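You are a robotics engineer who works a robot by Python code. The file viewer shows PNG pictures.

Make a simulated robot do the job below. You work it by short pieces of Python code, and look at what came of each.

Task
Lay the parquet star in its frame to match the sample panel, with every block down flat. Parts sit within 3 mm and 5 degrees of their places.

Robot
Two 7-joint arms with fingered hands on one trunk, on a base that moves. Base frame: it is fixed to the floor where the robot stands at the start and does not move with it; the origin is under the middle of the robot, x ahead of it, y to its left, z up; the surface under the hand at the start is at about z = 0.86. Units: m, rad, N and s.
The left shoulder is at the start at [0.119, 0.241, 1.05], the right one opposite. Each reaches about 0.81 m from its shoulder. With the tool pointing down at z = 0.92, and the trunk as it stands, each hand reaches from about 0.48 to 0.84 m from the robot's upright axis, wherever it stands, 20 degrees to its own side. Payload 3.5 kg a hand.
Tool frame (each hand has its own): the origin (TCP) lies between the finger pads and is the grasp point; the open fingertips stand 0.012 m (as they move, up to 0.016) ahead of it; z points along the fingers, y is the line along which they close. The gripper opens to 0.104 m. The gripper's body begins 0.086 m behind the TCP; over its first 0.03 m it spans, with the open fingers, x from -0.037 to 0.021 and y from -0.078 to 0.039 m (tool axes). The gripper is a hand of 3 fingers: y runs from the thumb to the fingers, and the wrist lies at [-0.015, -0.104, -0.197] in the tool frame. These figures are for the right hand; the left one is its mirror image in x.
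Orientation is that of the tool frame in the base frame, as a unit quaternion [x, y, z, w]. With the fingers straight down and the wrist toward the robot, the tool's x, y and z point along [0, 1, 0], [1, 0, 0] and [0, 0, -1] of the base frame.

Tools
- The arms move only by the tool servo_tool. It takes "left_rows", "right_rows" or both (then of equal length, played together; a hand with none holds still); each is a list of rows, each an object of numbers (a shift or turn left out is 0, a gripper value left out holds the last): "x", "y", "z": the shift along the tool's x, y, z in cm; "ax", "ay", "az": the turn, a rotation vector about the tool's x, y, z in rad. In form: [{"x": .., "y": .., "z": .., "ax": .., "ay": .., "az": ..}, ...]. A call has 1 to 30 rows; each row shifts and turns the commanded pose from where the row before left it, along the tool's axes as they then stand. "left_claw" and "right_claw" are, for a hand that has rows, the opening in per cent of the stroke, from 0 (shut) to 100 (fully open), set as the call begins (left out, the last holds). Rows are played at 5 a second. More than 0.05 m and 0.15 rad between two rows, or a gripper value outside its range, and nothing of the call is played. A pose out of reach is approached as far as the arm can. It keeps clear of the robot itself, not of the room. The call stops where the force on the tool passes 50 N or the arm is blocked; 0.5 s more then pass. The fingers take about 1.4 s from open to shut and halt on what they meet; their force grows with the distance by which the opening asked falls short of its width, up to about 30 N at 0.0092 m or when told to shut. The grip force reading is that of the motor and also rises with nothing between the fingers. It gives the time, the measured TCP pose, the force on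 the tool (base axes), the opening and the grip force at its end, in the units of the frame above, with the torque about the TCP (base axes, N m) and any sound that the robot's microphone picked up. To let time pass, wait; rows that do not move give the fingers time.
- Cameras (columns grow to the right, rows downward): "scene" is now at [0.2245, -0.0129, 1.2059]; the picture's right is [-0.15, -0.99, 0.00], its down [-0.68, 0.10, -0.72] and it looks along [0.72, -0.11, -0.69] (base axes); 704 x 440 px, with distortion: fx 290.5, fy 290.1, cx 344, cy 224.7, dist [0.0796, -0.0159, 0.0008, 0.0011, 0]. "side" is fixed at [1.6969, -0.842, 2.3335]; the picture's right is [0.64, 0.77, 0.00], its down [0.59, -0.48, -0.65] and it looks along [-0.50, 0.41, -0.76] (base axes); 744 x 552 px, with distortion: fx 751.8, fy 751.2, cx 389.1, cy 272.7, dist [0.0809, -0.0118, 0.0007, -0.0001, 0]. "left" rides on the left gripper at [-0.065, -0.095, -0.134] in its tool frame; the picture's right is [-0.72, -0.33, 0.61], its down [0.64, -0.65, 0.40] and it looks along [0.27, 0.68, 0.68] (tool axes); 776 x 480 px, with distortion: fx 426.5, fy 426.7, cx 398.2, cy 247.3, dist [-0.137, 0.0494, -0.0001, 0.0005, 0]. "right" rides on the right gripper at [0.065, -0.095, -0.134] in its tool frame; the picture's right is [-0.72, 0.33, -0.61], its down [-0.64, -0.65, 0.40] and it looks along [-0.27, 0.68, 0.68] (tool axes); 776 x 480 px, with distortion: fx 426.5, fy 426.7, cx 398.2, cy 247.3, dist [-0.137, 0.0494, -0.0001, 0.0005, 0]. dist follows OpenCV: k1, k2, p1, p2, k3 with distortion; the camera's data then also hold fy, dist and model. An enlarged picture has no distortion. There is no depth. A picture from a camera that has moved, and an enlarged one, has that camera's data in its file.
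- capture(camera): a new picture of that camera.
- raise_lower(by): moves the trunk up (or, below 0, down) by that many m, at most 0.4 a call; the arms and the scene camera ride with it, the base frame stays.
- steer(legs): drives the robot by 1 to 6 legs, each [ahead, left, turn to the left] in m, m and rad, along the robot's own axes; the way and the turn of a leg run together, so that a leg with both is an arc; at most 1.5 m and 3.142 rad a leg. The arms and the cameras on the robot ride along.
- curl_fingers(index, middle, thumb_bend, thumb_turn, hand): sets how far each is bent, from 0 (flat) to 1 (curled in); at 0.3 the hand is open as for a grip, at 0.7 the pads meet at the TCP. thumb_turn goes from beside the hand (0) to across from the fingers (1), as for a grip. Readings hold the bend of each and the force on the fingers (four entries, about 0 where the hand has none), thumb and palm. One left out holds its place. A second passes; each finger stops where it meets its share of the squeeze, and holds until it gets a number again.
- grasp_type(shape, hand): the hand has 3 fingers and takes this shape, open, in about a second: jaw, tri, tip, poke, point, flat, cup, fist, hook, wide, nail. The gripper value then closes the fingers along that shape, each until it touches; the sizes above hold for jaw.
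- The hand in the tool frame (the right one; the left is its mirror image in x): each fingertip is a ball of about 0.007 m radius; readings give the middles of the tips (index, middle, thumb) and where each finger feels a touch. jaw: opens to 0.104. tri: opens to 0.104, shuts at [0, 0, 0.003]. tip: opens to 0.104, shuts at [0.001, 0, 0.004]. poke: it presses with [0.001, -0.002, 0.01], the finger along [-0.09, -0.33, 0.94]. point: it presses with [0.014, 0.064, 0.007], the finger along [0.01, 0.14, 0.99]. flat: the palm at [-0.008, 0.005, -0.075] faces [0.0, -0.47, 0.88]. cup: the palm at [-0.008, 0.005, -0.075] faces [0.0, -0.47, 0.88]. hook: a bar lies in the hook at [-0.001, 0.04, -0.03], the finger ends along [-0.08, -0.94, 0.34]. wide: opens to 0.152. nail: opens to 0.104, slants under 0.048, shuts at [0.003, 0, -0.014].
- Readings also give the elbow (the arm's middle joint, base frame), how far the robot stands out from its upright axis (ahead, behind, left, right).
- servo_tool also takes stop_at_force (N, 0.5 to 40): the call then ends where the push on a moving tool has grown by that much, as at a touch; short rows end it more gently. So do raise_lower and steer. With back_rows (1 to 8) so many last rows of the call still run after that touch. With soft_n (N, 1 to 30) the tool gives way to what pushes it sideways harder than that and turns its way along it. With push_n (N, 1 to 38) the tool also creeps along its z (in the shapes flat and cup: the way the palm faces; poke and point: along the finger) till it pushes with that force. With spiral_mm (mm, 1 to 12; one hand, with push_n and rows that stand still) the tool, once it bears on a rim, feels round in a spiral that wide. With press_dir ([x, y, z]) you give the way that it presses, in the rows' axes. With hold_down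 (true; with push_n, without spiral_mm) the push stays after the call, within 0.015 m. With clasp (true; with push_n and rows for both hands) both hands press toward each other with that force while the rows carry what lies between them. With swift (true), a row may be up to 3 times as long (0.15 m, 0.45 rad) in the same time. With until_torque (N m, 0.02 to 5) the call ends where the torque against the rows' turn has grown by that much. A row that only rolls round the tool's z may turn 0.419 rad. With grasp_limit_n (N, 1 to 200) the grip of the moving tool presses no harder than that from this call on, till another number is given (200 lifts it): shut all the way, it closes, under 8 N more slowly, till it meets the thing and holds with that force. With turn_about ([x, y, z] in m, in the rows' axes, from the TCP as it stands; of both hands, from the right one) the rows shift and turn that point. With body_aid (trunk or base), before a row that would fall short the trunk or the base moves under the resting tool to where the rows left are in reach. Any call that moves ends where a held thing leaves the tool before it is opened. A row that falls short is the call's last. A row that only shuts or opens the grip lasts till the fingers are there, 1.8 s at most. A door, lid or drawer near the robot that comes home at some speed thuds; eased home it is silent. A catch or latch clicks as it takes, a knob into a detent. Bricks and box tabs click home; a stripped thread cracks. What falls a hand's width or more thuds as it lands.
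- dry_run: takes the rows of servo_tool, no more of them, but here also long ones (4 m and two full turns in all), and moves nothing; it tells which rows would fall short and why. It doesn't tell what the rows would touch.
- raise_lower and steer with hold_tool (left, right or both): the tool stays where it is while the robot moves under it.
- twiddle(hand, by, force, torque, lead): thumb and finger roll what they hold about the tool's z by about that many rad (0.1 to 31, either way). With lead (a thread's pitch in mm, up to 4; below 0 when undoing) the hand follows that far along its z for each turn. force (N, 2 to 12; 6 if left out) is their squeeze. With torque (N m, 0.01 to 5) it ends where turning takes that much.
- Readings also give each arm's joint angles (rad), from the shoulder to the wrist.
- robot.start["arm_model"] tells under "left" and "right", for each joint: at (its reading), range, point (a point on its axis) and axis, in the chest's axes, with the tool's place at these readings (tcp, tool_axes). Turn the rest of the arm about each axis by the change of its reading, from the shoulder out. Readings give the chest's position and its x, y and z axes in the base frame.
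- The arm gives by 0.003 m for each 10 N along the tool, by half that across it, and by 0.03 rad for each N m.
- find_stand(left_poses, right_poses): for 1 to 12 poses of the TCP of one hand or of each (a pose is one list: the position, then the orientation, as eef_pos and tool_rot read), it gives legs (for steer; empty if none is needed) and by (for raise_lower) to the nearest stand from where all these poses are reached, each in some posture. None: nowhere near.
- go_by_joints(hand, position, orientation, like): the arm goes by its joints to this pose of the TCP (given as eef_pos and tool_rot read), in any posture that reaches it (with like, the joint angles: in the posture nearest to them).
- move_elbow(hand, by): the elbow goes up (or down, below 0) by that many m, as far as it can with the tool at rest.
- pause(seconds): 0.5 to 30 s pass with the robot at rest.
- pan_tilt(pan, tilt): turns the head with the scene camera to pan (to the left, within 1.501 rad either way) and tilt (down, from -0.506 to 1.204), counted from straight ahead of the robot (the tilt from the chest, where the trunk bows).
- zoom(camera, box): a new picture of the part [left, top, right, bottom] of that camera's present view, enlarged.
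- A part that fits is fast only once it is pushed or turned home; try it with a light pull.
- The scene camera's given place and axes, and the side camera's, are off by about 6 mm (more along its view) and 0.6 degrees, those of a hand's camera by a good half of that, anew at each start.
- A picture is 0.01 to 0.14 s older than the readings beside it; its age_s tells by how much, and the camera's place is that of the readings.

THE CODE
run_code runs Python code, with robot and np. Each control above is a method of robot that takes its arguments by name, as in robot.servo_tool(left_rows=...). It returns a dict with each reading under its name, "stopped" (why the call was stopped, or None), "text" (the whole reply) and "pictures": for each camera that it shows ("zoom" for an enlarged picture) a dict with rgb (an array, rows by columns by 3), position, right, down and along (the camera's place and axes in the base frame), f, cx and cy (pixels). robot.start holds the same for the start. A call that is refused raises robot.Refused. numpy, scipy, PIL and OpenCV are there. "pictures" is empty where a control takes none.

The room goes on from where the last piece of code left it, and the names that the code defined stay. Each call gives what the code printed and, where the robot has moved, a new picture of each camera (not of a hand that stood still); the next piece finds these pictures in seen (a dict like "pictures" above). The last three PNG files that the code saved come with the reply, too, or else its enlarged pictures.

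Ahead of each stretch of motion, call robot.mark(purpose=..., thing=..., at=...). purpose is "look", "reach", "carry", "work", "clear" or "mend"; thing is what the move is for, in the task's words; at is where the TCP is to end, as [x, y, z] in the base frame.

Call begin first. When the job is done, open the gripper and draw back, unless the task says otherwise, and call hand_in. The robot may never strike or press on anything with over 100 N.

Request:
begin()

```text
The code runs in /workdir/runs/start0.
time: 0.0
left_eef_pos: [0.4754, 0.1863, 1.1618]
left_tool_rot: [0.707, 0.707, -0.001, 0.0]
left_contact_force: [-0.5, -0.3, 0.2]
left_torque: [0.01, 0.02, -0.02]
left_finger_gap: 0.1035
left_grasp_force: 0.1
left_shape: jaw
left_bend: [0.3, 0.3, 0.3, 0.97]
left_finger forces: [0.0, 0.0, 0.1, 0.1, 0.0, 0.0]
left_fingertips: [[-0.0063, 0.0577, 0.0028], [0.0114, 0.0589, 0.0037], [-0.0004, -0.0595, 0.0022]]
left_joint angles: [2.346, 0.691, -1.049, 1.827, 1.562, -2.011, 1.103]
left_elbow: [0.3308, 0.4122, 1.1774]
right_eef_pos: [0.5166, -0.2523, 1.1711]
right_tool_rot: [0.707, 0.708, 0.0, 0.0]
right_contact_force: [0.0, 0.3, 0.1]
right_torque: [0.02, -0.01, -0.01]
right_finger_gap: 0.1036
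right_grasp_force: 0.0
right_shape: jaw
right_bend: [0.3, 0.3, 0.3, 0.97]
right_finger forces: [0.0, 0.0, 0.0, 0.0, 0.0, 0.0]
right_fingertips: [[0.006, 0.0579, 0.0025], [-0.0118, 0.0589, 0.0041], [0.0001, -0.0592, 0.0024]]
right_joint angles: [2.269, 0.768, -0.981, 1.669, 1.435, -2.011, 0.82]
right_elbow: [0.3262, -0.4321, 1.1616]
trunk travel left (down, up): [-0.15, 0.604]
robot x, y, heading: [-0.0004, 0.0006, -0.002]
stands out: [0.592, 0.24, 0.488, 0.51]
chest position: [0.0999, 0.0007, 1.0556]
chest axes: [[0.9606, 0.0, -0.2779], [0.0, 1.0, 0.0], [0.2779, 0.0, 0.9606]]
head pan, tilt: [-0.15, 0.763]
at 0 s; pictures: scene, right, left, side
```

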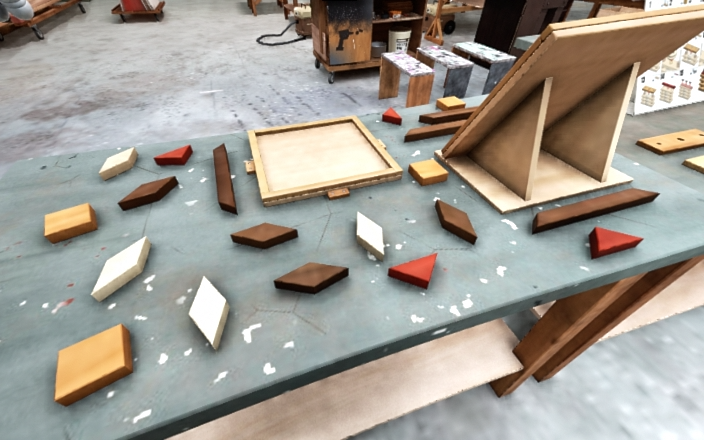

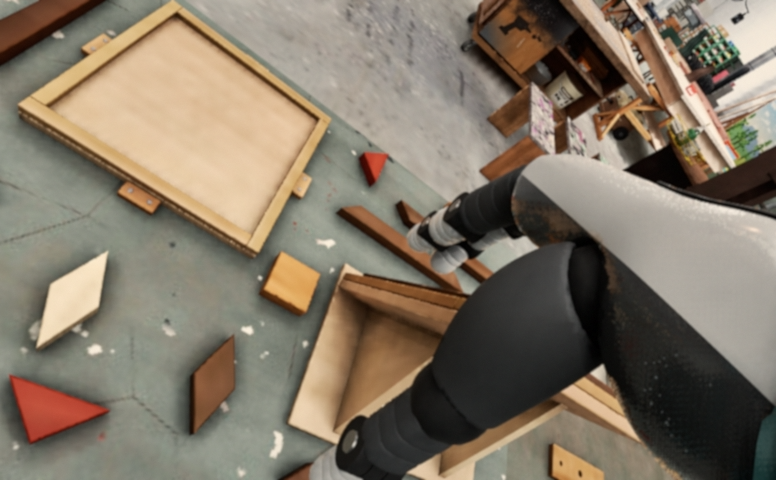

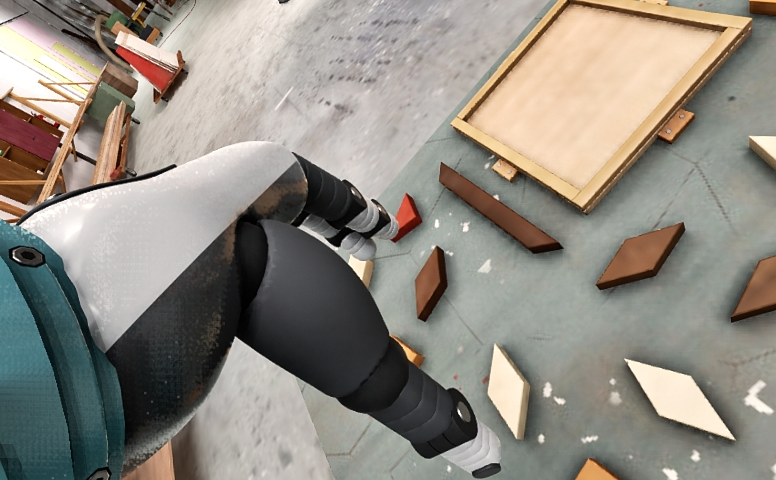

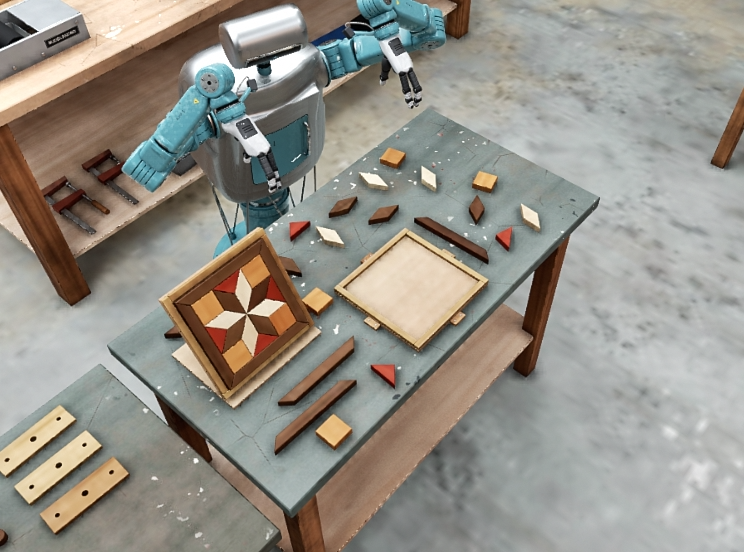

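```python
import os, json
print(os.getcwd(), os.listdir('.'))
print({k:(v if k not in('pictures',) else None) for k,v in robot.start.items() if k!='text'})
for c,p in robot.start['pictures'].items():
    print(c,{k:(v if k!='rgb' else v.shape) for k,v in p.items()})
z=robot.zoom(camera='side',box=[150,215,335,410])
print(z['text'])
z2=robot.zoom(camera='side',box=[320,215,500,360])
```

```text
/workdir/runs/start0 ['now.json', '.link', '.new', '.mark', '.shown', 'printed.txt', 'pics']
{'stopped': None, 'time': 0.0, 'left_eef_pos': [0.4754, 0.1863, 1.1618], 'left_tool_rot': [0.707, 0.707, -0.001, 0.0], 'left_contact_force': [-0.5, -0.3, 0.2], 'left_torque': [0.01, 0.02, -0.02], 'left_finger_gap': 0.1035, 'left_grasp_force': 0.1, 'left_shape': 'jaw', 'left_bend': [0.3, 0.3, 0.3, 0.97], 'left_finger forces': [0.0, 0.0, 0.1, 0.1, 0.0, 0.0], 'left_fingertips': [[-0.0063, 0.0577, 0.0028], [0.0114, 0.0589, 0.0037], [-0.0004, -0.0595, 0.0022]], 'left_joint angles': [2.346, 0.691, -1.049, 1.827, 1.562, -2.011, 1.103], 'left_elbow': [0.3308, 0.4122, 1.1774], 'right_eef_pos': [0.5166, -0.2523, 1.1711], 'right_tool_rot': [0.707, 0.708, 0.0, 0.0], 'right_contact_force': [0.0, 0.3, 0.1], 'right_torque': [0.02, -0.01, -0.01], 'right_finger_gap': 0.1036, 'right_grasp_force': 0.0, 'right_shape': 'jaw', 'right_bend': [0.3, 0.3, 0.3, 0.97], 'right_finger forces': [0.0, 0.0, 0.0, 0.0, 0.0, 0.0], 'right_fingertips': [[0.006, 0.0579, 0.0025], [-0.0118, 0.0589, 0.0041], [0.0001, -0.0592, 0.0024]], 'right_joint angles': [2.269, 0.768, -0.981, 1.669, 1.435, -2.011, 0.82], 'right_elbow': [0.3262, -0.4321, 1.1616], 'trunk travel left (down, up)': [-0.15, 0.604], 'robot x, y, heading': [-0.0004, 0.0006, -0.002], 'stands out': [0.592, 0.24, 0.488, 0.51], 'chest position': [0.0999, 0.0007, 1.0556],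 'chest axes': [[0.9606, 0.0, -0.2779], [0.0, 1.0, 0.0], [0.2779, 0.0, 0.9606]], 'head pan, tilt': [-0.15, 0.763], 'pictures': None, 'arm_model': {'left': {'at': [2.34642, 0.69115, -1.04912, 1.82771, 1.5612, -2.0101, 1.10375], 'range': [[-1.15192, 2.96706], [-0.40143, 2.56563], [-2.56563, 2.56563], [0.03491, 2.51327], [-2.86234, 2.86234], [-2.00713, 2.00713], [-3.00197, 3.00197]], 'point': [[0.02, 0.1735, 0.0], [0.02, 0.2405, 0.0], [0.0698, 0.2982, 0.0488], [0.1873, 0.4136, 0.184], [0.1944, 0.3544, 0.2562], [0.1763, 0.2014, 0.3663], [0.2203, 0.2014, 0.3333]], 'axis': [[0.0, -1.0, 0.0], [-0.7001, 0.0, 0.714], [-0.5502, -0.6374, -0.5395], [0.8338, -0.384, -0.3967], [0.0956, 0.8081, -0.5812], [-0.5357, -0.4503, -0.7143], [-0.8, -0.0001, 0.6]], 'slides': [False, False, False, False, False, False, False], 'tcp': [0.3314, 0.1863, 0.2058], 'tool_axes': [[-0.0001, 1.0, 0.0], [0.9606, 0.0001, 0.2778], [0.2778, 0.0, -0.9606]]}, 'right': {'at': [2.26893, 0.76864, -0.98, 1.66888, 1.43536, -2.00992, 0.82013], 'range': [[-1.15192, 2.96706], [-0.40143, 2.56563], [-2.56563, 2.56563], [0.03491, 2.51327], [-2.86234, 2.86234], [-2.00713, 2.00713], [-3.00197, 3.00197]], 'point': [[0.02, -0.1735, 0.0], [0.02, -0.2405, 0.0], [0.0698, -0.3034, 0.0418], [0.1885, -0.433, 0.1623], [0.2071, -0.3922, 0.2444], [0.2128, -0.2669, 0.3862], [0.2568, -0.2668, 0.3532]], 'axis': [[0.0, -1.0, 0.0], [0.6428, 0.0, -0.766], [0.5506, -0.6952, 0.4621], [-0.8305, -0.4004, 0.3873], [0.0299, 0.6623, 0.7487], [0.439, -0.6816, 0.5854], [0.8001, 0.0001, -0.5999]], 'slides': [False, False, False, False, False, False, False], 'tcp': [0.3679, -0.2518, 0.2257], 'tool_axes': [[-0.0005, 1.0, -0.0006], [0.9606, 0.0006, 0.2779], [0.2779, -0.0004, -0.9606]]}}}
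scene {'position': array([ 0.2245, -0.0129,  1.2059]), 'right': array([-0.1493, -0.9888,  0.    ]), 'down': array([-0.6828,  0.1031, -0.7233]), 'along': array([ 0.7152, -0.108 , -0.6905]), 'f': 290.5, 'cx': 344.0, 'cy': 224.7, 'fy': 290.1, 'dist': array([ 0.0796, -0.0159,  0.0008,  0.0011,  0.    ]), 'model': 'radial', 'age_s': 0.033, 'rgb': (440, 704, 3)}
right {'position': array([ 0.4211, -0.1875,  1.3036]), 'right': array([ 0.3259, -0.7189,  0.614 ]), 'down': array([-0.6527, -0.6409, -0.4039]), 'along': array([ 0.6839, -0.2691, -0.6781]), 'f': 426.5, 'cx': 398.2, 'cy': 247.3, 'fy': 426.7, 'dist': array([-1.37e-01,  4.94e-02, -1.00e-04,  5.00e-04,  0.00e+00]), 'model': 'radial', 'age_s': 0.025, 'rgb': (480, 776, 3)}
left {'position': array([0.38  , 0.12  , 1.2953]), 'right': array([-0.3256, -0.7198, -0.6131]), 'down': array([-0.6529,  0.6403, -0.4048]), 'along': array([ 0.6839,  0.2684, -0.6784]), 'f': 426.5, 'cx': 398.2, 'cy': 247.3, 'fy': 426.7, 'dist': array([-1.37e-01,  4.94e-02, -1.00e-04,  5.00e-04,  0.00e+00]), 'model': 'radial', 'age_s': 0.03, 'rgb': (480, 776, 3)}
side {'position': array([ 1.6969, -0.842 ,  2.3335]), 'right': array([0.6352, 0.7724, 0.    ]), 'down': array([ 0.5873, -0.483 , -0.6494]), 'along': array([-0.5016,  0.4125, -0.7604]), 'f': 751.8, 'cx': 389.1, 'cy': 272.7, 'fy': 751.2, 'dist': array([ 0.0809, -0.0118,  0.0007, -0.0001,  0.    ]), 'model': 'radial', 'age_s': 0.037, 'rgb': (552, 744, 3)}
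2.83 times; it has an f, cx and cy of its own
at 0 s; pictures: 002_zoom.png, 003_zoom.png
```

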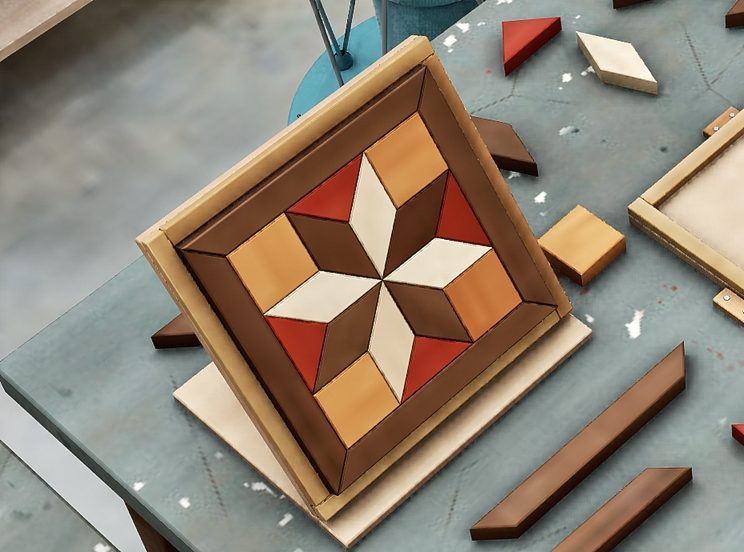

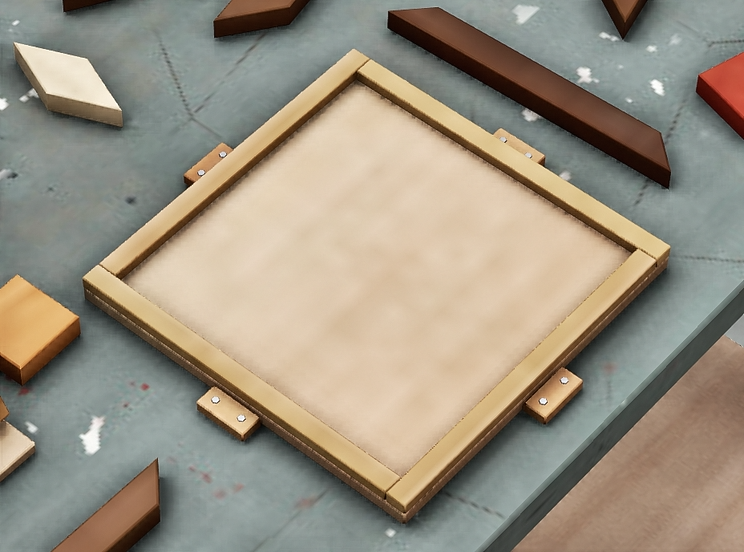

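```python
import cv2
from PIL import Image
Z={}
def zm(name,cam,box):
    r=robot.zoom(camera=cam,box=box)
    p=r['pictures']['zoom']; Z[name]=p
    return p
def save(name,rgb): Image.fromarray(np.asarray(rgb).astype(np.uint8)).save(name)
p=zm('samp','side',[180,240,310,380]); print({k:(v if k!='rgb' else v.shape) for k,v in p.items()})
p=zm('s_a','side',[340,135,560,275])
p=zm('s_b','side',[255,320,420,465])
```

```text
{'position': array([ 1.6969, -0.842 ,  2.3335]), 'right': array([0.6352, 0.7724, 0.    ]), 'down': array([ 0.5873, -0.483 , -0.6494]), 'along': array([-0.5016,  0.4125, -0.7604]), 'f': 2967.8, 'cx': 937.8, 'cy': 128.9, 'age_s': 0.037, 'rgb': (552, 744, 3)}
at 0 s; pictures: 004_zoom.png, 005_zoom.png, 006_zoom.png
```

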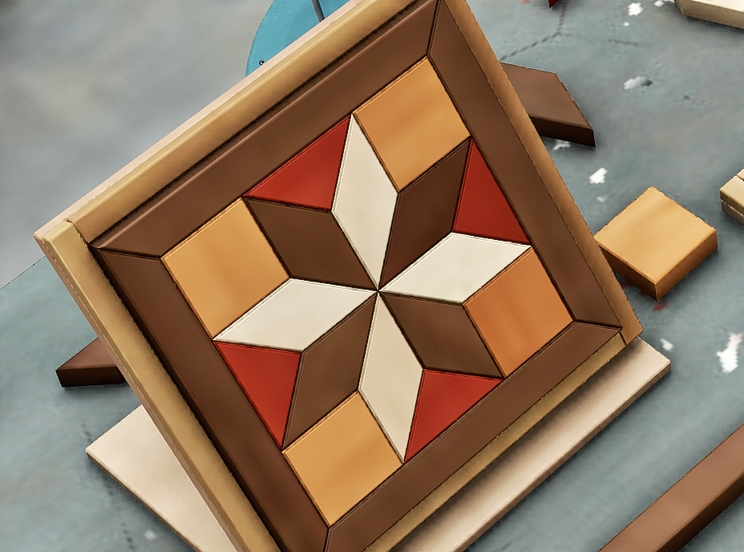

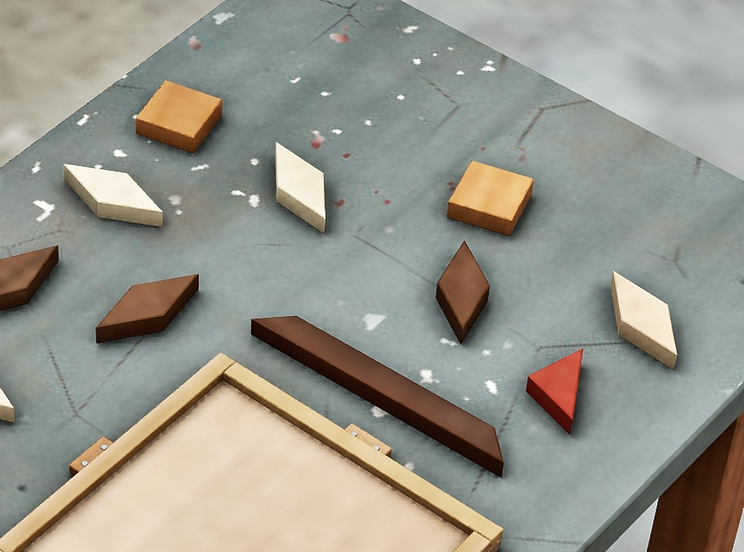

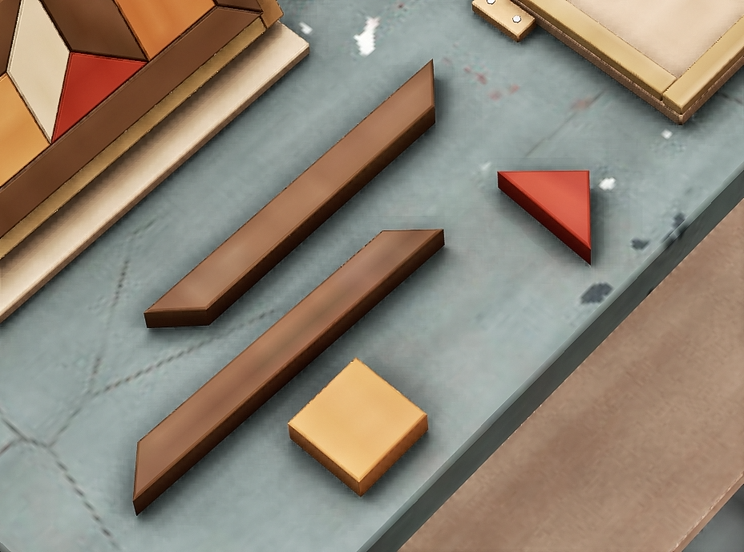

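```python
p=zm('c_frame','scene',[235,100,415,212])
p=zm('c_left','scene',[30,125,260,269])
p=zm('c_right','scene',[370,85,530,185])
```

```text
at 0 s; pictures: 007_zoom.png, 008_zoom.png, 009_zoom.png
```

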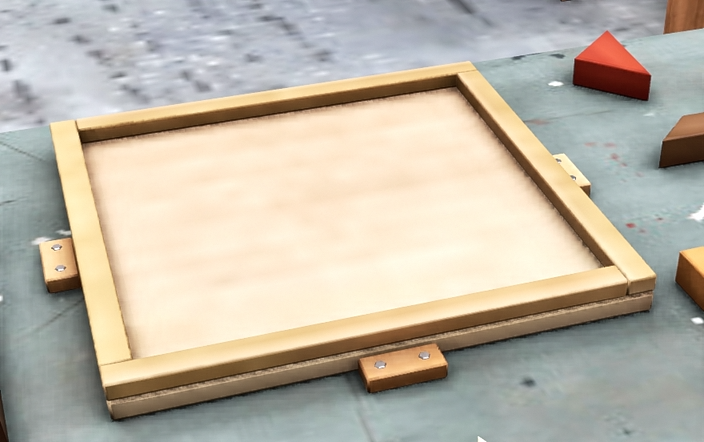

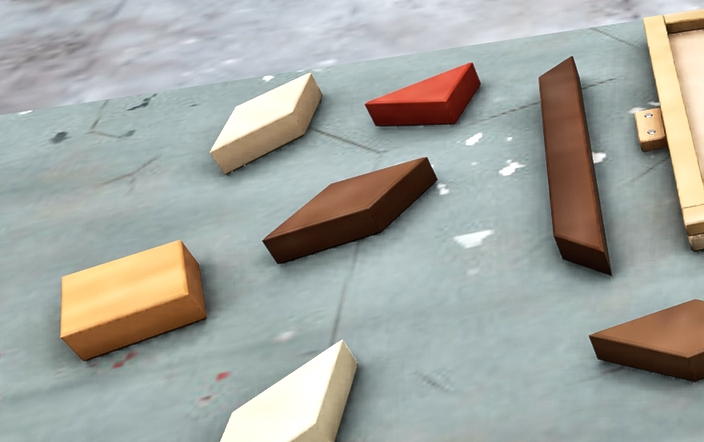

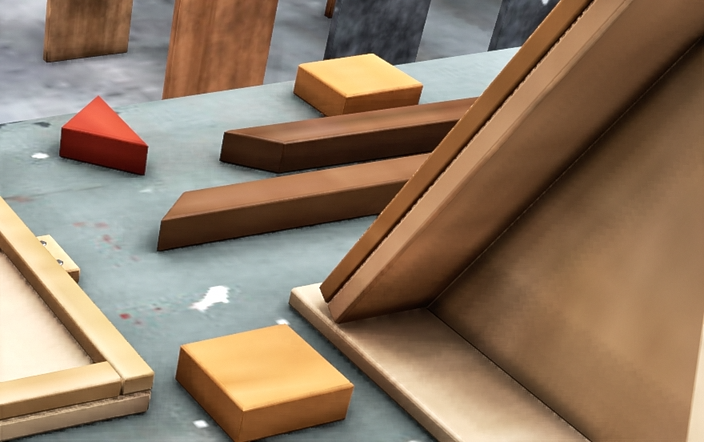

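```python
p=zm('c_near','scene',[215,180,490,310])
p=zm('c_nl','scene',[30,225,280,415])
p=zm('c_nr','scene',[500,165,680,278])
```

```text
at 0 s; pictures: 010_zoom.png, 011_zoom.png, 012_zoom.png
```

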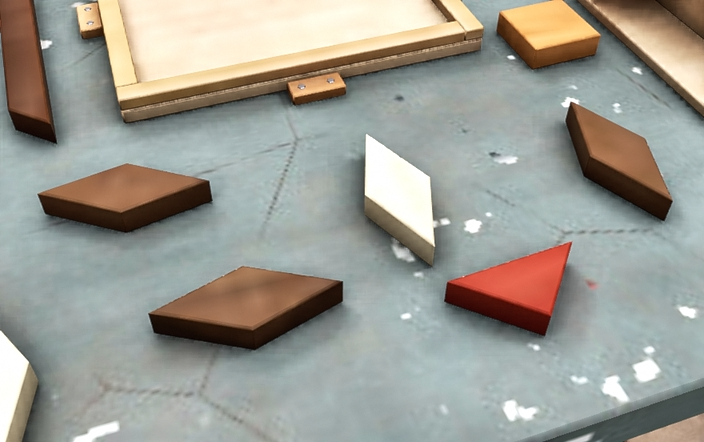

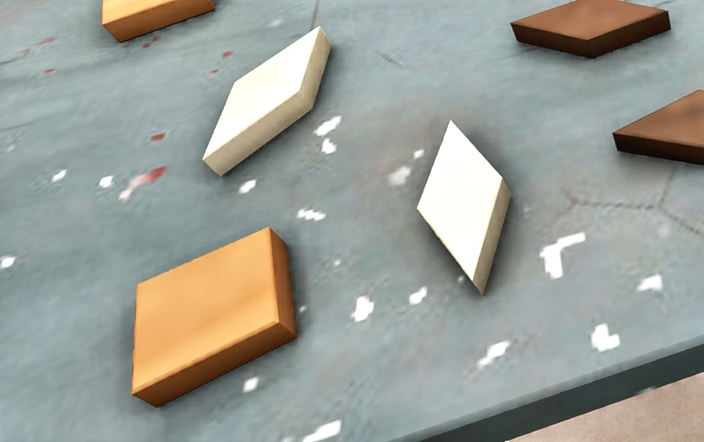

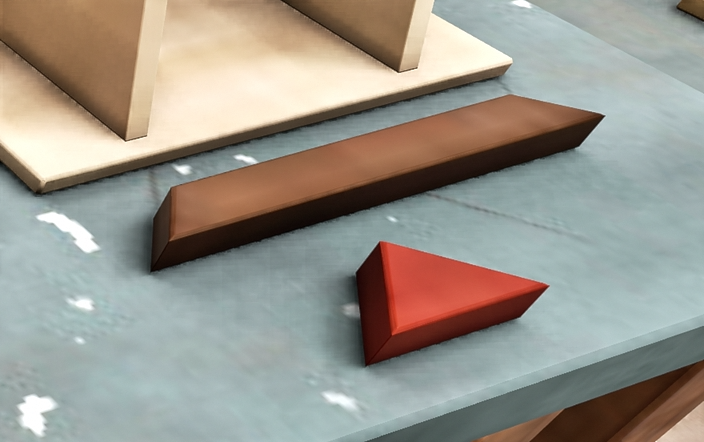

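```python
from scipy.spatial.transform import Rotation as Rot
from scipy.optimize import least_squares
def camR(p): return np.array([p['right'],p['down'],p['along']],float)
def Kof(p): return np.array([[p['f'],0,p['cx']],[0,p.get('fy',p['f']),p['cy']],[0,0,1.]])
def ray(p,uv):
    uv=np.atleast_2d(np.array(uv,float))
    if p.get('dist') is not None:
        n=cv2.undistortPointsIter(uv.reshape(-1,1,2),Kof(p),np.array(p['dist'],float),None,None,(3,50,1e-9)).reshape(-1,2)
    else:
        n=(uv-[p['cx'],p['cy']])/[p['f'],p.get('fy',p['f'])]
    d=np.c_[n,np.ones(len(n))]@camR(p)
    return d/np.linalg.norm(d,axis=1)[:,None]
def bp(p,uv,z):
    d=ray(p,uv); o=np.array(p['position'])
    return o+d*((z-o[2])/d[:,2])[:,None]
def proj(p,X):
    X=np.atleast_2d(np.array(X,float)); c=(X-np.array(p['position']))@np.linalg.inv(camR(p))
    n=c[:,:2]/c[:,2:3]
    if p.get('dist') is not None:
        k1,k2,p1,p2,k3=p['dist']; r2=(n**2).sum(1); x,y=n.T
        g=1+k1*r2+k2*r2**2+k3*r2**3
        n=np.c_[x*g+2*p1*x*y+p2*(r2+2*x*x), y*g+p1*(r2+2*y*y)+2*p2*x*y]
    return n*[p['f'],p.get('fy',p['f'])]+[p['cx'],p['cy']]
def tri(obs):
    A=np.zeros((3,3));b=np.zeros(3)
    for p,uv in obs:
        d=ray(p,uv)[0];M=np.eye(3)-np.outer(d,d);A+=M;b+=M@np.array(p['position'])
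    X=np.linalg.solve(A,b)
    return X,[np.round(proj(p,X)[0]-uv,1) for p,uv in obs]
np.set_printoptions(precision=4,suppress=True,linewidth=160)
Z['s_frame']=z2['pictures']['zoom']
S0=robot.start['pictures']
# frame outer top corners: near-left, near-right, far-right, far-left
fc={'scene':[(105,387),(655,277),(470,62),(51,123)],'side':[(356,49),(83,279),(404,508),(670,247)],
 'right':[(18,104),(258,250),(331,119),(174,1)],'left':[(584,208),(752,19),None,(452,123)]}
for i in range(4):
    obs=[(Z['c_frame'],fc['scene'][i]),(Z['s_frame'],fc['side'][i])]
    for h in('right','left'):
        if fc[h][i]: obs.append((S0[h],fc[h][i]))
    print(tri(obs)); print('   ',tri(obs[2:]) if len(obs)>3 else '')
p=zm('r_frame','right',[0,0,420,260])
p=zm('l_frame','left',[420,0,776,260])
p=zm('r_near','right',[0,230,340,450])
```

```text
(array([0.6487, 0.0701, 0.883 ]), [array([-1.4, -3.6]), array([-8.1,  7.8]), array([-4. , -6.5]), array([-0. ,  1.9])])
    (array([0.6518, 0.0677, 0.8769]), [array([ 1.5, -1.9]), array([1.7, 1.4])])
(array([ 0.6943, -0.1986,  0.8842]), [array([-4.8, -0.8]), array([-4.1,  4.1]), array([-1.9, -4.3]), array([ 5.7, -2. ])])
    (array([ 0.7027, -0.2033,  0.8722]), [array([ 1.4, -2.2]), array([2.5, 1.5])])
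(array([ 0.9626, -0.1552,  0.8821]), [array([1. , 1.8]), array([-6.9,  4.1]), array([-1.1, -3.8])])
    
(array([0.9188, 0.114 , 0.8822]), [array([ 2.9, -2.2]), array([-7.5,  8.5]), array([-2.5, -5.7]), array([-0.4,  1.7])])
    (array([0.9254, 0.1114, 0.8755]), [array([ 1.1, -1.7]), array([1.4, 1.2])])
at 0 s; pictures: 013_zoom.png, 014_zoom.png, 015_zoom.png
```

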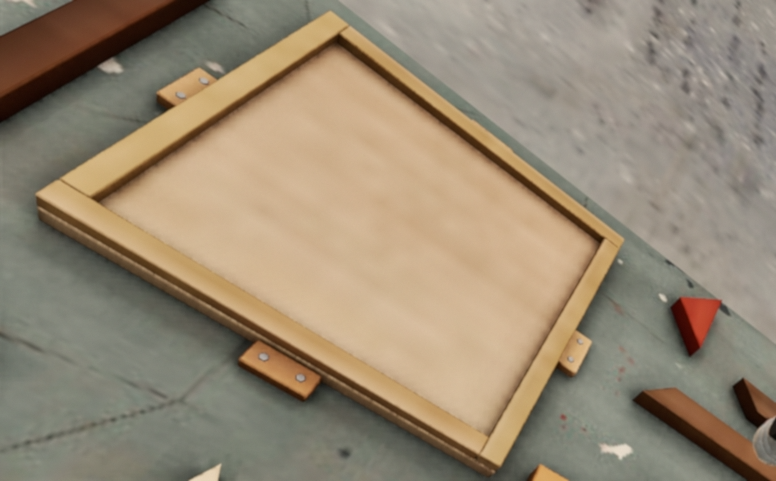

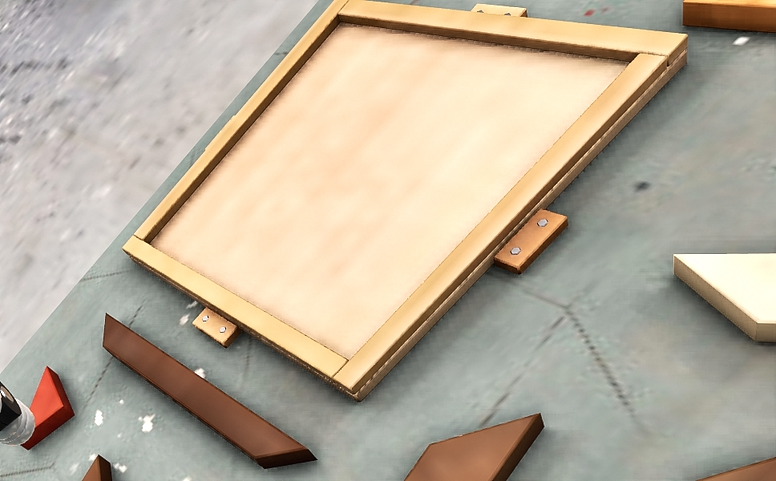

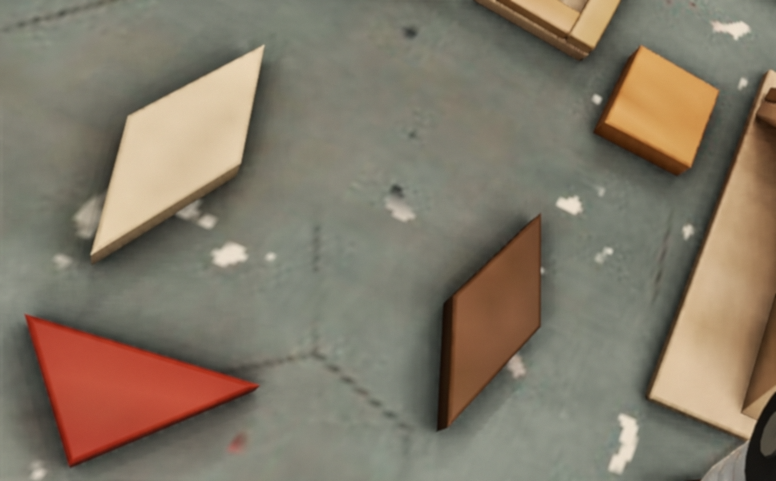

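```python
picks={
'c_left':{'W1':[(211,152),(237,106),(311,73),(294,111)],'T1':[(366,104),(472,63),(446,101)],'B1':[(262,240),(333,183),(427,157),(370,208)],
  'Q2':[(62,277),(181,240),(188,294),(61,337)],'L1':[(539,78),(572,56),(604,251),(555,236)]},
'c_near':{'B2':[(38,195),(127,163),(209,181),(123,212)],'B3':[(149,313),(243,266),(343,282),(252,330)],'W4':[(366,134),(430,178),(434,248),(365,195)],
  'T2':[(446,281),(571,242),(549,315)],'B4':[(571,102),(645,138),(671,203),(589,157)]},
'c_right':{'Q3':[(181,345),(287,324),(353,386),(243,411)],'T4':[(62,128),(99,96),(148,146)],'Q4':[(298,65),(373,54),(423,85),(346,97)]},
'c_nl':{'W2':[(203,160),(234,83),(320,27),(301,91)],'W3':[(451,120),(502,178),(474,284),(417,208)],'Q1':[(137,285),(270,227),(279,320),(132,395)]},
'c_nr':{'L4':[(173,187),(512,95),(605,115),(170,240)],'T3':[(381,241),(549,286),(393,334)]},
's_b':{'L2':[(433,60),(434,106),(208,309),(145,313)],'L3':[(444,230),(382,231),(138,443),(134,501)],'T4':[(498,172),(589,171),(591,249)],'Q4':[(356,359),(428,415),(360,481),(289,425)]},
's_a':{'Q1':[(166,81),(222,100),(193,135),(136,116)],'W3':[(64,164),(127,174),(163,212),(98,202)],'W2':[(276,142),(323,175),(325,219),(276,183)],
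 'Q2':[(473,160),(534,178),(511,221),(448,202)],'B2':[(96,329),(133,286),(199,274),(164,315)],'B1':[(464,240),(490,287),(461,331),(437,285)],
 'W1':[(613,271),(668,306),(677,355),(619,318)],'T1':[(583,349),(572,419),(528,377)],'L1':[(251,319),(297,316),(494,428),(503,462)]},
'r_near':{'W4':[(264,45),(240,164),(91,254),(128,116)],'T2':[(26,315),(259,386),(70,465)],'B4':[(540,214),(540,326),(446,428),(452,297)],'Q3':[(641,45),(719,90),(690,167),(601,122)]},
}
for v,d in picks.items():
    for n,uv in d.items():
        P=bp(Z[v],uv,0.879)[:,:2]
        print(v,n,P.mean(0),np.round(1000*np.linalg.norm(P-np.roll(P,-1,0),axis=1),1))
print('table', bp(S0['side'],[(429,107),(599,196),(290,512),(108,345)],0.86))
print('stand base', bp(S0['side'],[(172,353),(234,405),(320,331)],0.868), bp(S0['scene'],[(503,212),(633,179),(435,151)],0.868))
```

```text
c_left W1 [0.8226 0.3608] [57.4 52.9 53.2 56.4]
c_left T1 [0.8344 0.2571] [76.6 52.9 53.5]
c_left B1 [0.7105 0.2722] [56.5 53.9 54.3 56.4]
c_left Q2 [0.6436 0.3668] [55.4 54.8 55.3 55.4]
c_left L1 [0.7483 0.1517] [ 35.1 238.4  34.3 189.8]
c_near B2 [0.5655 0.063 ] [55.8 56.  54.4 55.9]
c_near B3 [ 0.472  -0.0053] [55.9 56.1 56.  55.5]
c_near W4 [ 0.5413 -0.1017] [56.2 56.5 56.1 56. ]
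c_near T2 [ 0.4622 -0.1538] [79.1 54.9 55.7]
c_near B4 [ 0.5544 -0.249 ] [54.7 58.7 56.2 55.8]
c_right Q3 [ 0.7003 -0.2571] [56.7 55.5 56.5 56.5]
c_right T4 [ 0.9701 -0.254 ] [55.4 75.9 54.3]
c_right Q4 [ 1.0175 -0.4383] [57.6 55.3 57.2 55.4]
c_nl W2 [0.5338 0.2524] [56.  55.5 55.1 56.6]
c_nl W3 [0.4421 0.1245] [55.6 57.7 58.1 55.9]
c_nl Q1 [0.4003 0.2315] [56.1 54.2 55.9 56. ]
c_nr L4 [ 0.5494 -0.4841] [199.   35.6 250.6  36.4]
c_nr T3 [ 0.4748 -0.4516] [56.3 79.7 56.1]
s_b L2 [ 0.8661 -0.36  ] [ 34.6 191.1  36.4 242. ]
s_b L3 [ 0.9399 -0.4352] [ 36.7 191.4  35.6 242.1]
s_b T4 [ 0.9631 -0.2459] [54.8 54.8 77.6]
s_b Q4 [ 1.0061 -0.4276] [55.6 54.9 54.2 55.3]
s_a Q1 [0.3958 0.2425] [54.8 52.2 54.8 53. ]
s_a W3 [0.4388 0.1345] [54.9 55.7 55.6 55.6]
s_a W2 [0.5307 0.2626] [56.7 53.9 59.1 51.6]
s_a Q2 [0.6426 0.378 ] [54.5 57.8 55.6 57.8]
s_a B2 [0.5614 0.0729] [56.7 55.3 54.8 56.4]
s_a B1 [0.7096 0.2809] [57.4 56.7 54.3 58.6]
s_a W1 [0.8239 0.3719] [56.4 54.5 58.  53.7]
s_a T1 [0.8355 0.2662] [76.8 53.6 55.4]
s_a L1 [0.7462 0.1602] [ 37.1 190.9  35.1 242.5]
r_near W4 [ 0.5379 -0.1046] [55.3 54.7 54.8 55. ]
r_near T2 [ 0.4585 -0.1556] [77.  54.5 54.6]
r_near B4 [ 0.5485 -0.2486] [53.9 55.6 54.6 54.9]
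r_near Q3 [ 0.6918 -0.2571] [54.9 55.5 56.9 56.5]
table [[ 0.2725  0.4927  0.86  ]
 [ 0.88    0.5917  0.86  ]
 [ 1.0874 -0.5988  0.86  ]
 [ 0.4772 -0.6965  0.86  ]]
stand base [[ 0.5988 -0.5947  0.868 ]
 [ 0.8098 -0.5576  0.868 ]
 [ 0.7671 -0.2922  0.868 ]] [[ 0.5651 -0.3415  0.868 ]
 [ 0.6173 -0.6219  0.868 ]
 [ 0.7825 -0.3048  0.868 ]]
at 0 s; pictures: none, as the robot has not moved
```

```python
lib=r'''
import numpy as np, cv2
from scipy.spatial.transform import Rotation as Rot
from scipy.optimize import least_squares
from scipy import ndimage as ndi
from PIL import Image
s2=np.sqrt(2)
def poly(kind,D):
    if kind=='Q': a=D['aQ']/2; return np.array([[a,a],[-a,a],[-a,-a],[a,-a]])
    if kind in 'WB':
        a=D['aD']; l=a*np.cos(np.pi/8); s=a*np.sin(np.pi/8); return np.array([[l,0],[0,s],[-l,0],[0,-s]])
    if kind=='T':   # apex toward +y, origin at centroid
        h=D['aT']/s2; return np.array([[h,-h/3],[0,2*h/3],[-h,-h/3]])
    if kind=='L':   # short (inner) side toward +y
        l=D['lL']/2; w=D['wL']/2; return np.array([[l+w,-w],[l-w,w],[-l+w,w],[-l-w,-w]])
def R2(t): return np.array([[np.cos(t),-np.sin(t)],[np.sin(t),np.cos(t)]])
def wpoly(name,pose,D): return poly(name[0],D)@R2(pose[2]).T+np.array(pose[:2])
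def fitpose(name,P,D):
    P=np.array(P); 
    ar=0.5*np.sum(P[:,0]*np.roll(P[:,1],-1)-P[:,1]*np.roll(P[:,0],-1))
    if ar<0: P=P[::-1]
    M=poly(name[0],D); best=None
    for k in range(len(M)):
        Q=np.roll(P,k,0); m=M-M.mean(0); q=Q-Q.mean(0)
        t=np.arctan2((m[:,0]*q[:,1]-m[:,1]*q[:,0]).sum(),(m*q).sum())
        c=Q.mean(0)-R2(t)@M.mean(0); e=np.abs(M@R2(t).T+c-Q).max()
        if best is None or e<best[0]: best=(e,np.array([c[0],c[1],t]))
    return best[1]
def orth(R):
    u,_,v=np.linalg.svd(R); return u@v
def campose(v,CC):
    c=CC[v['cam']]; R=v['R']; return v['o']+R.T@c[:3], Rot.from_rotvec(c[3:6]).as_matrix().T@R
def mkview(p,cam):
    v=dict(cam=cam,o=np.array(p['position'],float),R=orth(np.array([p['right'],p['down'],p['along']],float)),f=p['f'],fy=p.get('fy',p['f']),cx=p['cx'],cy=p['cy'],dist=p.get('dist'),rgb=np.asarray(p['rgb']))
    return v
def vproj(v,X,CC,pose=None):
    o,R=campose(v,CC) if pose is None else pose
    c=(np.atleast_2d(X)-o)@R.T; n=c[:,:2]/np.maximum(c[:,2:3],1e-3)
    if v['dist'] is not None:
        k1,k2,p1,p2,k3=v['dist']; r2=np.minimum((n**2).sum(1),3); x,y=n.T
        g=1+k1*r2+k2*r2**2+k3*r2**3
        n=np.c_[x*g+2*p1*x*y+p2*(r2+2*x*x), y*g+p1*(r2+2*y*y)+2*p2*x*y]
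    return n*[v['f'],v['fy']]+[v['cx'],v['cy']]
def vnorm(v,uv):
    uv=np.atleast_2d(np.array(uv,float))
    if v['dist'] is not None:
        K=np.array([[v['f'],0,v['cx']],[0,v['fy'],v['cy']],[0,0,1.]])
        return cv2.undistortPointsIter(uv.reshape(-1,1,2),K,np.array(v['dist'],float),None,None,(3,50,1e-9)).reshape(-1,2)
    return (uv-[v['cx'],v['cy']])/[v['f'],v['fy']]
def vbp(v,uv,z,CC):
    o,R=campose(v,CC); n=vnorm(v,uv); d=np.c_[n,np.ones(len(n))]@R
    return o+d*((z-o[2])/d[:,2])[:,None]
def verts(name,pose,D,z0=None):
    if name=='F':
        sq=np.array([[1,1],[-1,1],[-1,-1],[1,-1]])/2.
        O=sq*D['Fo']@R2(pose[2]).T+pose[:2]; I=sq*D['Fi']@R2(pose[2]).T+pose[:2]
        zt=D['zt']; e=np.ones((4,1))
        return np.vstack([np.c_[O,e*(zt+D['hF'])],np.c_[O,e*zt],np.c_[I,e*(zt+D['hF'])],np.c_[I,e*(zt+D['hB'])]])
    P=wpoly(name,pose,D); z0=D['zt'] if z0 is None else z0; e=np.ones((len(P),1))
    return np.vstack([np.c_[P,e*(z0+D['h'])],np.c_[P,e*z0]])
def vis_edges(name,V,o):
    out=[]
    def facing(a,b): 
        d=V[b]-V[a]; return (np.array([d[1],-d[0]])@(o-V[a])[:2])/np.linalg.norm(d[:2])/np.linalg.norm(o-V[a])
    n=4 if name=='F' else len(V)//2
    f=[facing(i,(i+1)%n) for i in range(n)]
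    for i in range(n):
        j=(i+1)%n
        if f[i]<-0.0: out.append((i,j,'sil'))
        elif f[i]>0.12: out+= [(i,j,'top'),(n+i,n+j,'bot')]
        if f[i]*f[i-1]<0 and name!='F' and max(f[i],f[i-1])>0.12: out.append((i,n+i,'ver'))
    if name=='F':
        for i in range(4):
            j=(i+1)%4; g=facing(8+i,8+j)
            if g>0: out.append((8+i,8+j,'sil'))
            elif g<-0.12: out+=[(8+i,8+j,'top'),(12+i,12+j,'bot')]
    return out
def measure(v,A,B,CC,rng,nseg=None,t0=0.12,t1=0.88,sig=1.0,minpx=10):
    """edge points along the 3D segment A-B: list of (uv, strength, t, offset)"""
    if 'lab' not in v: v['lab']=ndi.gaussian_filter(v['rgb'].astype(np.float32),(0.7,0.7,0))
    H,W=v['rgb'].shape[:2]; cp=campose(v,CC)
    ab=vproj(v,np.array([A,B]),CC,cp); Lp=np.linalg.norm(ab[1]-ab[0])
    if Lp<minpx: return []
    if nseg is None: nseg=int(np.clip(np.linalg.norm(B-A)/0.02,1,10))
    out=[]; ts=np.linspace(t0,t1,nseg+1); off=np.arange(-rng-3,rng+3.01,0.5)
    for k in range(nseg):
        t=np.linspace(ts[k],ts[k+1],12); X=A+t[:,None]*(B-A)
        if ((X-cp[0])@cp[1][2]).min()<0.03: continue
        uv=vproj(v,X,CC,cp)
        if uv.min()<rng+3 or uv[:,0].max()>W-rng-4 or uv[:,1].max()>H-rng-4: continue
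        d=uv[-1]-uv[0]; d/=np.linalg.norm(d); nn=np.array([-d[1],d[0]])
        G=(uv[:,None,:]+off[None,:,None]*nn).astype(np.float32)
        if v.get('mask') is not None and v['mask'][G[...,1].astype(int).clip(0,H-1),G[...,0].astype(int).clip(0,W-1)].any(): continue
        pr=cv2.remap(v['lab'],G[...,0],G[...,1],cv2.INTER_LINEAR).mean(0)
        g=np.linalg.norm(ndi.gaussian_filter1d(pr,sig*2,axis=0,order=1,mode='nearest'),axis=1)*2
        gg=g*np.exp(-0.5*(off/(rng*1.2))**2); gg[np.abs(off)>rng]=0
        i=int(gg.argmax())
        while 0<i<len(g)-1 and (g[i+1]>g[i] or g[i-1]>g[i]): i+= 1 if g[i+1]>g[i] else -1
        if abs(off[i])>rng or i in(0,len(g)-1): continue
        s=0.5*(g[i-1]-g[i+1])/(g[i-1]-2*g[i]+g[i+1]-1e-9); o_=off[i]+0.5*s
        tm=0.5*(ts[k]+ts[k+1]); c=vproj(v,A+tm*(B-A),CC,cp)[0]
        out.append((c+o_*nn,g[i],tm,o_))
    return out
def draw(v,objs,CC,pts=None,scale=1):
    im=np.ascontiguousarray(v['rgb']).astype(np.uint8).copy()
    if scale!=1: im=cv2.resize(im,None,fx=scale,fy=scale,interpolation=cv2.INTER_CUBIC)
    cp=campose(v,CC)
    for name,V in objs:
        if ((V-cp[0])@cp[1][2]).min()<0.02: continue
        for i,j,k in vis_edges(name,V,cp[0]):
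            uv=(vproj(v,V[i]+np.linspace(0,1,9)[:,None]*(V[j]-V[i]),CC,cp)+0.5)*scale-0.5
            if np.abs(uv).max()>5000: continue
            cv2.polylines(im,[np.round(uv*16).astype(np.int32)],False,(0,255,0) if k!='bot' else (0,200,255),1,cv2.LINE_AA,4)
    if pts is not None:
        for u in pts: cv2.circle(im,tuple(np.round(((np.array(u)+0.5)*scale-0.5)*16).astype(int)),32,(255,0,255),-1,cv2.LINE_AA,4)
    return im
'''
open('lib.py','w').write(lib); exec(lib)
D=dict(aQ=.055,aD=.055,aT=.055,lL=.215,wL=.025,h=.018,zt=.86,Fo=.273,Fi=.241,hF=.022,hB=.010)
CC={c:np.zeros(6) for c in('scene','side','left','right')}
camof=lambda k:{'c':'scene','s':'side','r':'right','l':'left'}[k[0]]
picks['left']={'B2':[(682,222),(655,272),(596,284),(625,240)],'W2':[(494,343),(523,385),(517,439),(487,388)],'W3':[(624,358),(690,377),(735,439),(662,415)],'B1':[(436,246),(440,285),(418,316),(415,277)]}
Z['left']=S0['left']
VW={k:mkview(Z[k],camof(k)) for k in Z if k!='samp'}
POSE={}
for v,d in picks.items():
    for n,uv in d.items():
        if n not in POSE: POSE[n]=fitpose(n,vbp(VW[v],uv,0.878,CC)[:,:2],D)
POSE['F']=np.array([0.806,-0.042,0.162])
names=list(POSE)
# associate picks with vertices
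cobs=[]
for v,d in picks.items():
    for n,uv in d.items():
        P=vbp(VW[v],uv,0.878,CC)[:,:2]; M=wpoly(n,POSE[n],D); P=P-P.mean(0)+M.mean(0)
        for u,p_ in zip(uv,P): cobs.append((v,n,int(np.linalg.norm(M-p_,axis=1).argmin()),np.array(u,float)))
VW['right']=mkview(S0['right'],'right')
for v,k in(('c_frame','scene'),('s_frame','side'),('right','right'),('left','left')):
    for i,u in zip((1,2,3,0),fc[k]):
        if u: cobs.append((v,'F',i,np.array(u,float)))
cams=list(CC); prior={'scene':[.004,.004,.006,.006,.006,.006],'side':[.004,.004,.006,.006,.006,.006],'left':[.002,.002,.0035,.0035,.0035,.0035],'right':[.002,.002,.0035,.0035,.0035,.0035]}
dk=['aQ','aD','aT','lL','wL','zt','Fo','hF']
def unpack(x,dk):
    cc={c:x[6*i:6*i+6] for i,c in enumerate(cams)}; d=dict(D); d.update(zip(dk,x[24:24+len(dk)]))
    ps={n:x[24+len(dk)+3*i:27+len(dk)+3*i] for i,n in enumerate(names)}
    return cc,d,ps
def res(x):
    cc,d,ps=unpack(x,dk); VV={n:verts(n,ps[n],d) for n in names}; cp={k:campose(v,cc) for k,v in VW.items()}
    r=[(vproj(VW[v],VV[n][i],cc,cp[v])[0]-u)/1.5 for v,n,i,u in cobs]
    return np.concatenate(r+[cc[c]/prior[c] for c in cams])
x0=np.concatenate([CC[c] for c in cams]+[[D[k] for k in dk]]+[POSE[n] for n in names])
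s=least_squares(res,x0,loss='soft_l1',x_scale=0.01,max_nfev=25)
CC,D,POSE=unpack(s.x,dk); print(CC,D,np.sqrt(np.mean(s.fun**2)))
for n in names: print(n,POSE[n])
```

```text
{'scene': array([ 0.0032,  0.0023,  0.0082,  0.0042, -0.0026,  0.0089]), 'side': array([-0.0006, -0.0008, -0.0006, -0.0056, -0.0026,  0.0005]), 'left': array([ 0.0003,  0.0006, -0.0067, -0.001 ,  0.0028,  0.0005]), 'right': array([ 0.0001, -0.0023,  0.002 ,  0.0021,  0.0011,  0.0013])} {'aQ': np.float64(0.05539685605430577), 'aD': np.float64(0.05522192733229436), 'aT': np.float64(0.0545853132369554), 'lL': np.float64(0.2160997729684902), 'wL': np.float64(0.024984389081681588), 'h': 0.018, 'zt': np.float64(0.8593930765077311), 'Fo': np.float64(0.2737044550279846), 'Fi': 0.241, 'hF': np.float64(0.01990338850854295), 'hB': 0.01} 0.6338034796492966
W1 [ 0.8301  0.3572 -0.2887]
T1 [0.8408 0.2529 2.2466]
B1 [0.7157 0.2677 2.3583]
Q2 [0.6498 0.3628 2.0224]
L1 [0.7521 0.1472 0.2039]
B2 [0.568  0.0597 1.5305]
B3 [ 0.4742 -0.0078  1.6081]
W4 [ 0.5423 -0.1031  0.189 ]
T2 [ 0.4627 -0.1541  1.7787]
B4 [ 0.5529 -0.2476  0.2248]
Q3 [ 0.6972 -0.2565  1.7505]
T4 [ 0.9672 -0.256   0.1109]
Q4 [ 1.01  -0.437  1.743]
W2 [0.5384 0.2481 2.8365]
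W3 [0.4463 0.1207 0.2752]
Q1 [0.4051 0.2271 1.9785]
L4 [ 0.5454 -0.4755 -1.3988]
T3 [ 0.4726 -0.4438 -1.4106]
L2 [ 0.8704 -0.3699 -1.4182]
L3 [ 0.9439 -0.4447  1.6952]
F [ 0.809  -0.0464  0.164 ]
at 0 s; pictures: none, as the robot has not moved
```

```python
import time
t0=time.time()
FULL={c:mkview(S0[c],c) for c in cams}
def zoom_on(cam,V,full,margin=1.25,maxz=5.0):
    uv=vproj(full,V,CC); H,W=full['rgb'].shape[:2]
    c=(uv.min(0)+uv.max(0))/2; sz=(uv.max(0)-uv.min(0))*margin+8
    k=max(sz[0]/W,sz[1]/H,1/maxz); k=min(k,1)
    w,h=W*k,H*k; l=np.clip(c[0]-w/2,0,W-w); t=np.clip(c[1]-h/2,0,H-h)
    return mkview(robot.zoom(camera=cam,box=[int(l),int(t),int(l+w),int(t+h)])['pictures']['zoom'],cam)
vis={'scene':[n for n in names if n not in('L2','L3')],'side':[n for n in names if n not in('L4','T3','B4')],
     'left':['F','L1','B2','B1','W2','W3'],'right':['F','W4','T2','B4','Q3','T4']}
V0=[]
for c in cams:
    for n in vis[c]:
        V0.append((zoom_on(c,verts(n,POSE[n],D),FULL[c]),n))
print(len(V0),time.time()-t0)
def collect(v,n,V,rng,kinds=('sil','top','bot','ver'),thr=3):
    out=[]
    for i,j,k in vis_edges(n,V,campose(v,CC)[0]):
        if k not in kinds: continue
        for uv,g,t,o in measure(v,V[i],V[j],CC,rng):
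            if g>thr: out.append((i,j,k,t,uv,g))
    return out
def eres(v,V,E,cc):
    if not E: return np.zeros(0)
    I=np.array([e[0] for e in E]);J=np.array([e[1] for e in E]);T=np.array([e[3] for e in E])[:,None];U=np.array([e[4] for e in E])
    cp=campose(v,cc); a=vproj(v,V[I]+(T-0.03)*(V[J]-V[I]),cc,cp); b=vproj(v,V[I]+(T+0.03)*(V[J]-V[I]),cc,cp)
    d=b-a; d/=np.linalg.norm(d,axis=1)[:,None]; r=U-(a+b)/2
    return r[:,1]*d[:,0]-r[:,0]*d[:,1]
KW={'sil':1,'top':0.5,'bot':0.7,'ver':0.7}
dk=['aQ','aD','aT','lL','wL','zt','Fo','hF','h','Fi','hB']
for rng in(7,4):
    EE=[collect(v,n,verts(n,POSE[n],D),rng) for v,n in V0]
    WW=[np.array([KW[e[2]] for e in E]) for E in EE]
    def res(x):
        cc,d,ps=unpack(x,dk)
        return np.concatenate([eres(v,verts(n,ps[n],d),E,cc)*w for (v,n),E,w in zip(V0,EE,WW)]+[cc[c]/prior[c] for c in cams])
    x0=np.concatenate([CC[c] for c in cams]+[[D[k] for k in dk]]+[POSE[n] for n in names])
    s=least_squares(res,x0,loss='soft_l1',x_scale=0.01,max_nfev=12)
    CC,D,POSE=unpack(s.x,dk); print(CC,{k:round(float(x),5) for k,x in D.items()},np.sqrt(np.mean(s.fun**2)),len(s.fun),time.time()-t0)
for n in names: print(n,POSE[n])
def sheet(items,cols=4,w=440):
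    ims=[cv2.resize(i,(w,int(w*0.66)),interpolation=cv2.INTER_AREA) for i in items]
    while len(ims)%cols: ims.append(ims[0]*0)
    return np.vstack([np.hstack(ims[i:i+cols]) for i in range(0,len(ims),cols)])
ims=[draw(v,[(n,verts(n,POSE[n],D))],CC,[e[4] for e in E]) for (v,n),E in zip(V0,EE)]
save('o1.png',sheet(ims[:16])); save('o2.png',ims[[i for i,(v,n) in enumerate(V0) if n=='F'][0]]); save('o3.png',sheet(ims[-16:]))
```

```text
49 65.00267195701599
{'scene': array([ 0.0036,  0.0026,  0.0074,  0.0058, -0.0022,  0.01  ]), 'side': array([ 0.0009,  0.0006,  0.0002, -0.0043, -0.0036,  0.0012]), 'left': array([ 0.0001, -0.    , -0.0076, -0.0005,  0.0038,  0.0036]), 'right': array([-0.0003, -0.0012,  0.0002,  0.0044,  0.003 , -0.    ])} {'aQ': 0.05531, 'aD': 0.05517, 'aT': 0.0551, 'lL': 0.21659, 'wL': 0.02546, 'h': 0.01813, 'zt': 0.86141, 'Fo': 0.27387, 'Fi': 0.2441, 'hF': 0.02027, 'hB': 0.01067} 1.0842040970670408 1098 77.62019062042236
{'scene': array([ 0.0036,  0.0035,  0.0073,  0.0056, -0.002 ,  0.0099]), 'side': array([ 0.0007,  0.0012,  0.001 , -0.0041, -0.0037,  0.0011]), 'left': array([-0.0006, -0.0003, -0.0075, -0.002 ,  0.0061,  0.0046]), 'right': array([-0.0004, -0.0007,  0.0002,  0.0044,  0.0024, -0.0001])} {'aQ': 0.05533, 'aD': 0.05522, 'aT': 0.05512, 'lL': 0.21653, 'wL': 0.02553, 'h': 0.01811, 'zt': 0.86066, 'Fo': 0.27439, 'Fi': 0.24437, 'hF': 0.02026, 'hB': 0.01056} 0.5707164091002428 1100 85.59677314758301
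W1 [ 0.8287  0.3568 -0.286 ]
T1 [0.8396 0.2522 2.2448]
B1 [0.7138 0.2674 2.3665]
Q2 [0.6485 0.3616 2.0223]
L1 [0.751  0.1467 0.2012]
B2 [0.5664 0.0594 1.5162]
B3 [ 0.4727 -0.0081  1.6143]
W4 [ 0.5406 -0.1034  0.1906]
T2 [ 0.461  -0.1545  1.7815]
B4 [ 0.5518 -0.2481  0.2283]
Q3 [ 0.6956 -0.2567  1.7644]
T4 [ 0.9658 -0.2564  0.1098]
Q4 [ 1.0082 -0.4374  1.736 ]
W2 [0.5374 0.2477 2.8412]
W3 [0.4451 0.1204 0.2712]
Q1 [0.4039 0.2262 1.9765]
L4 [ 0.5432 -0.4742 -1.3962]
T3 [ 0.4706 -0.4427 -1.409 ]
L2 [ 0.869  -0.3703 -1.4196]
L3 [ 0.9425 -0.4448  1.6957]
F [ 0.8077 -0.0465  0.1652]
at 0 s; pictures: o1.png, o2.png, o3.png
```

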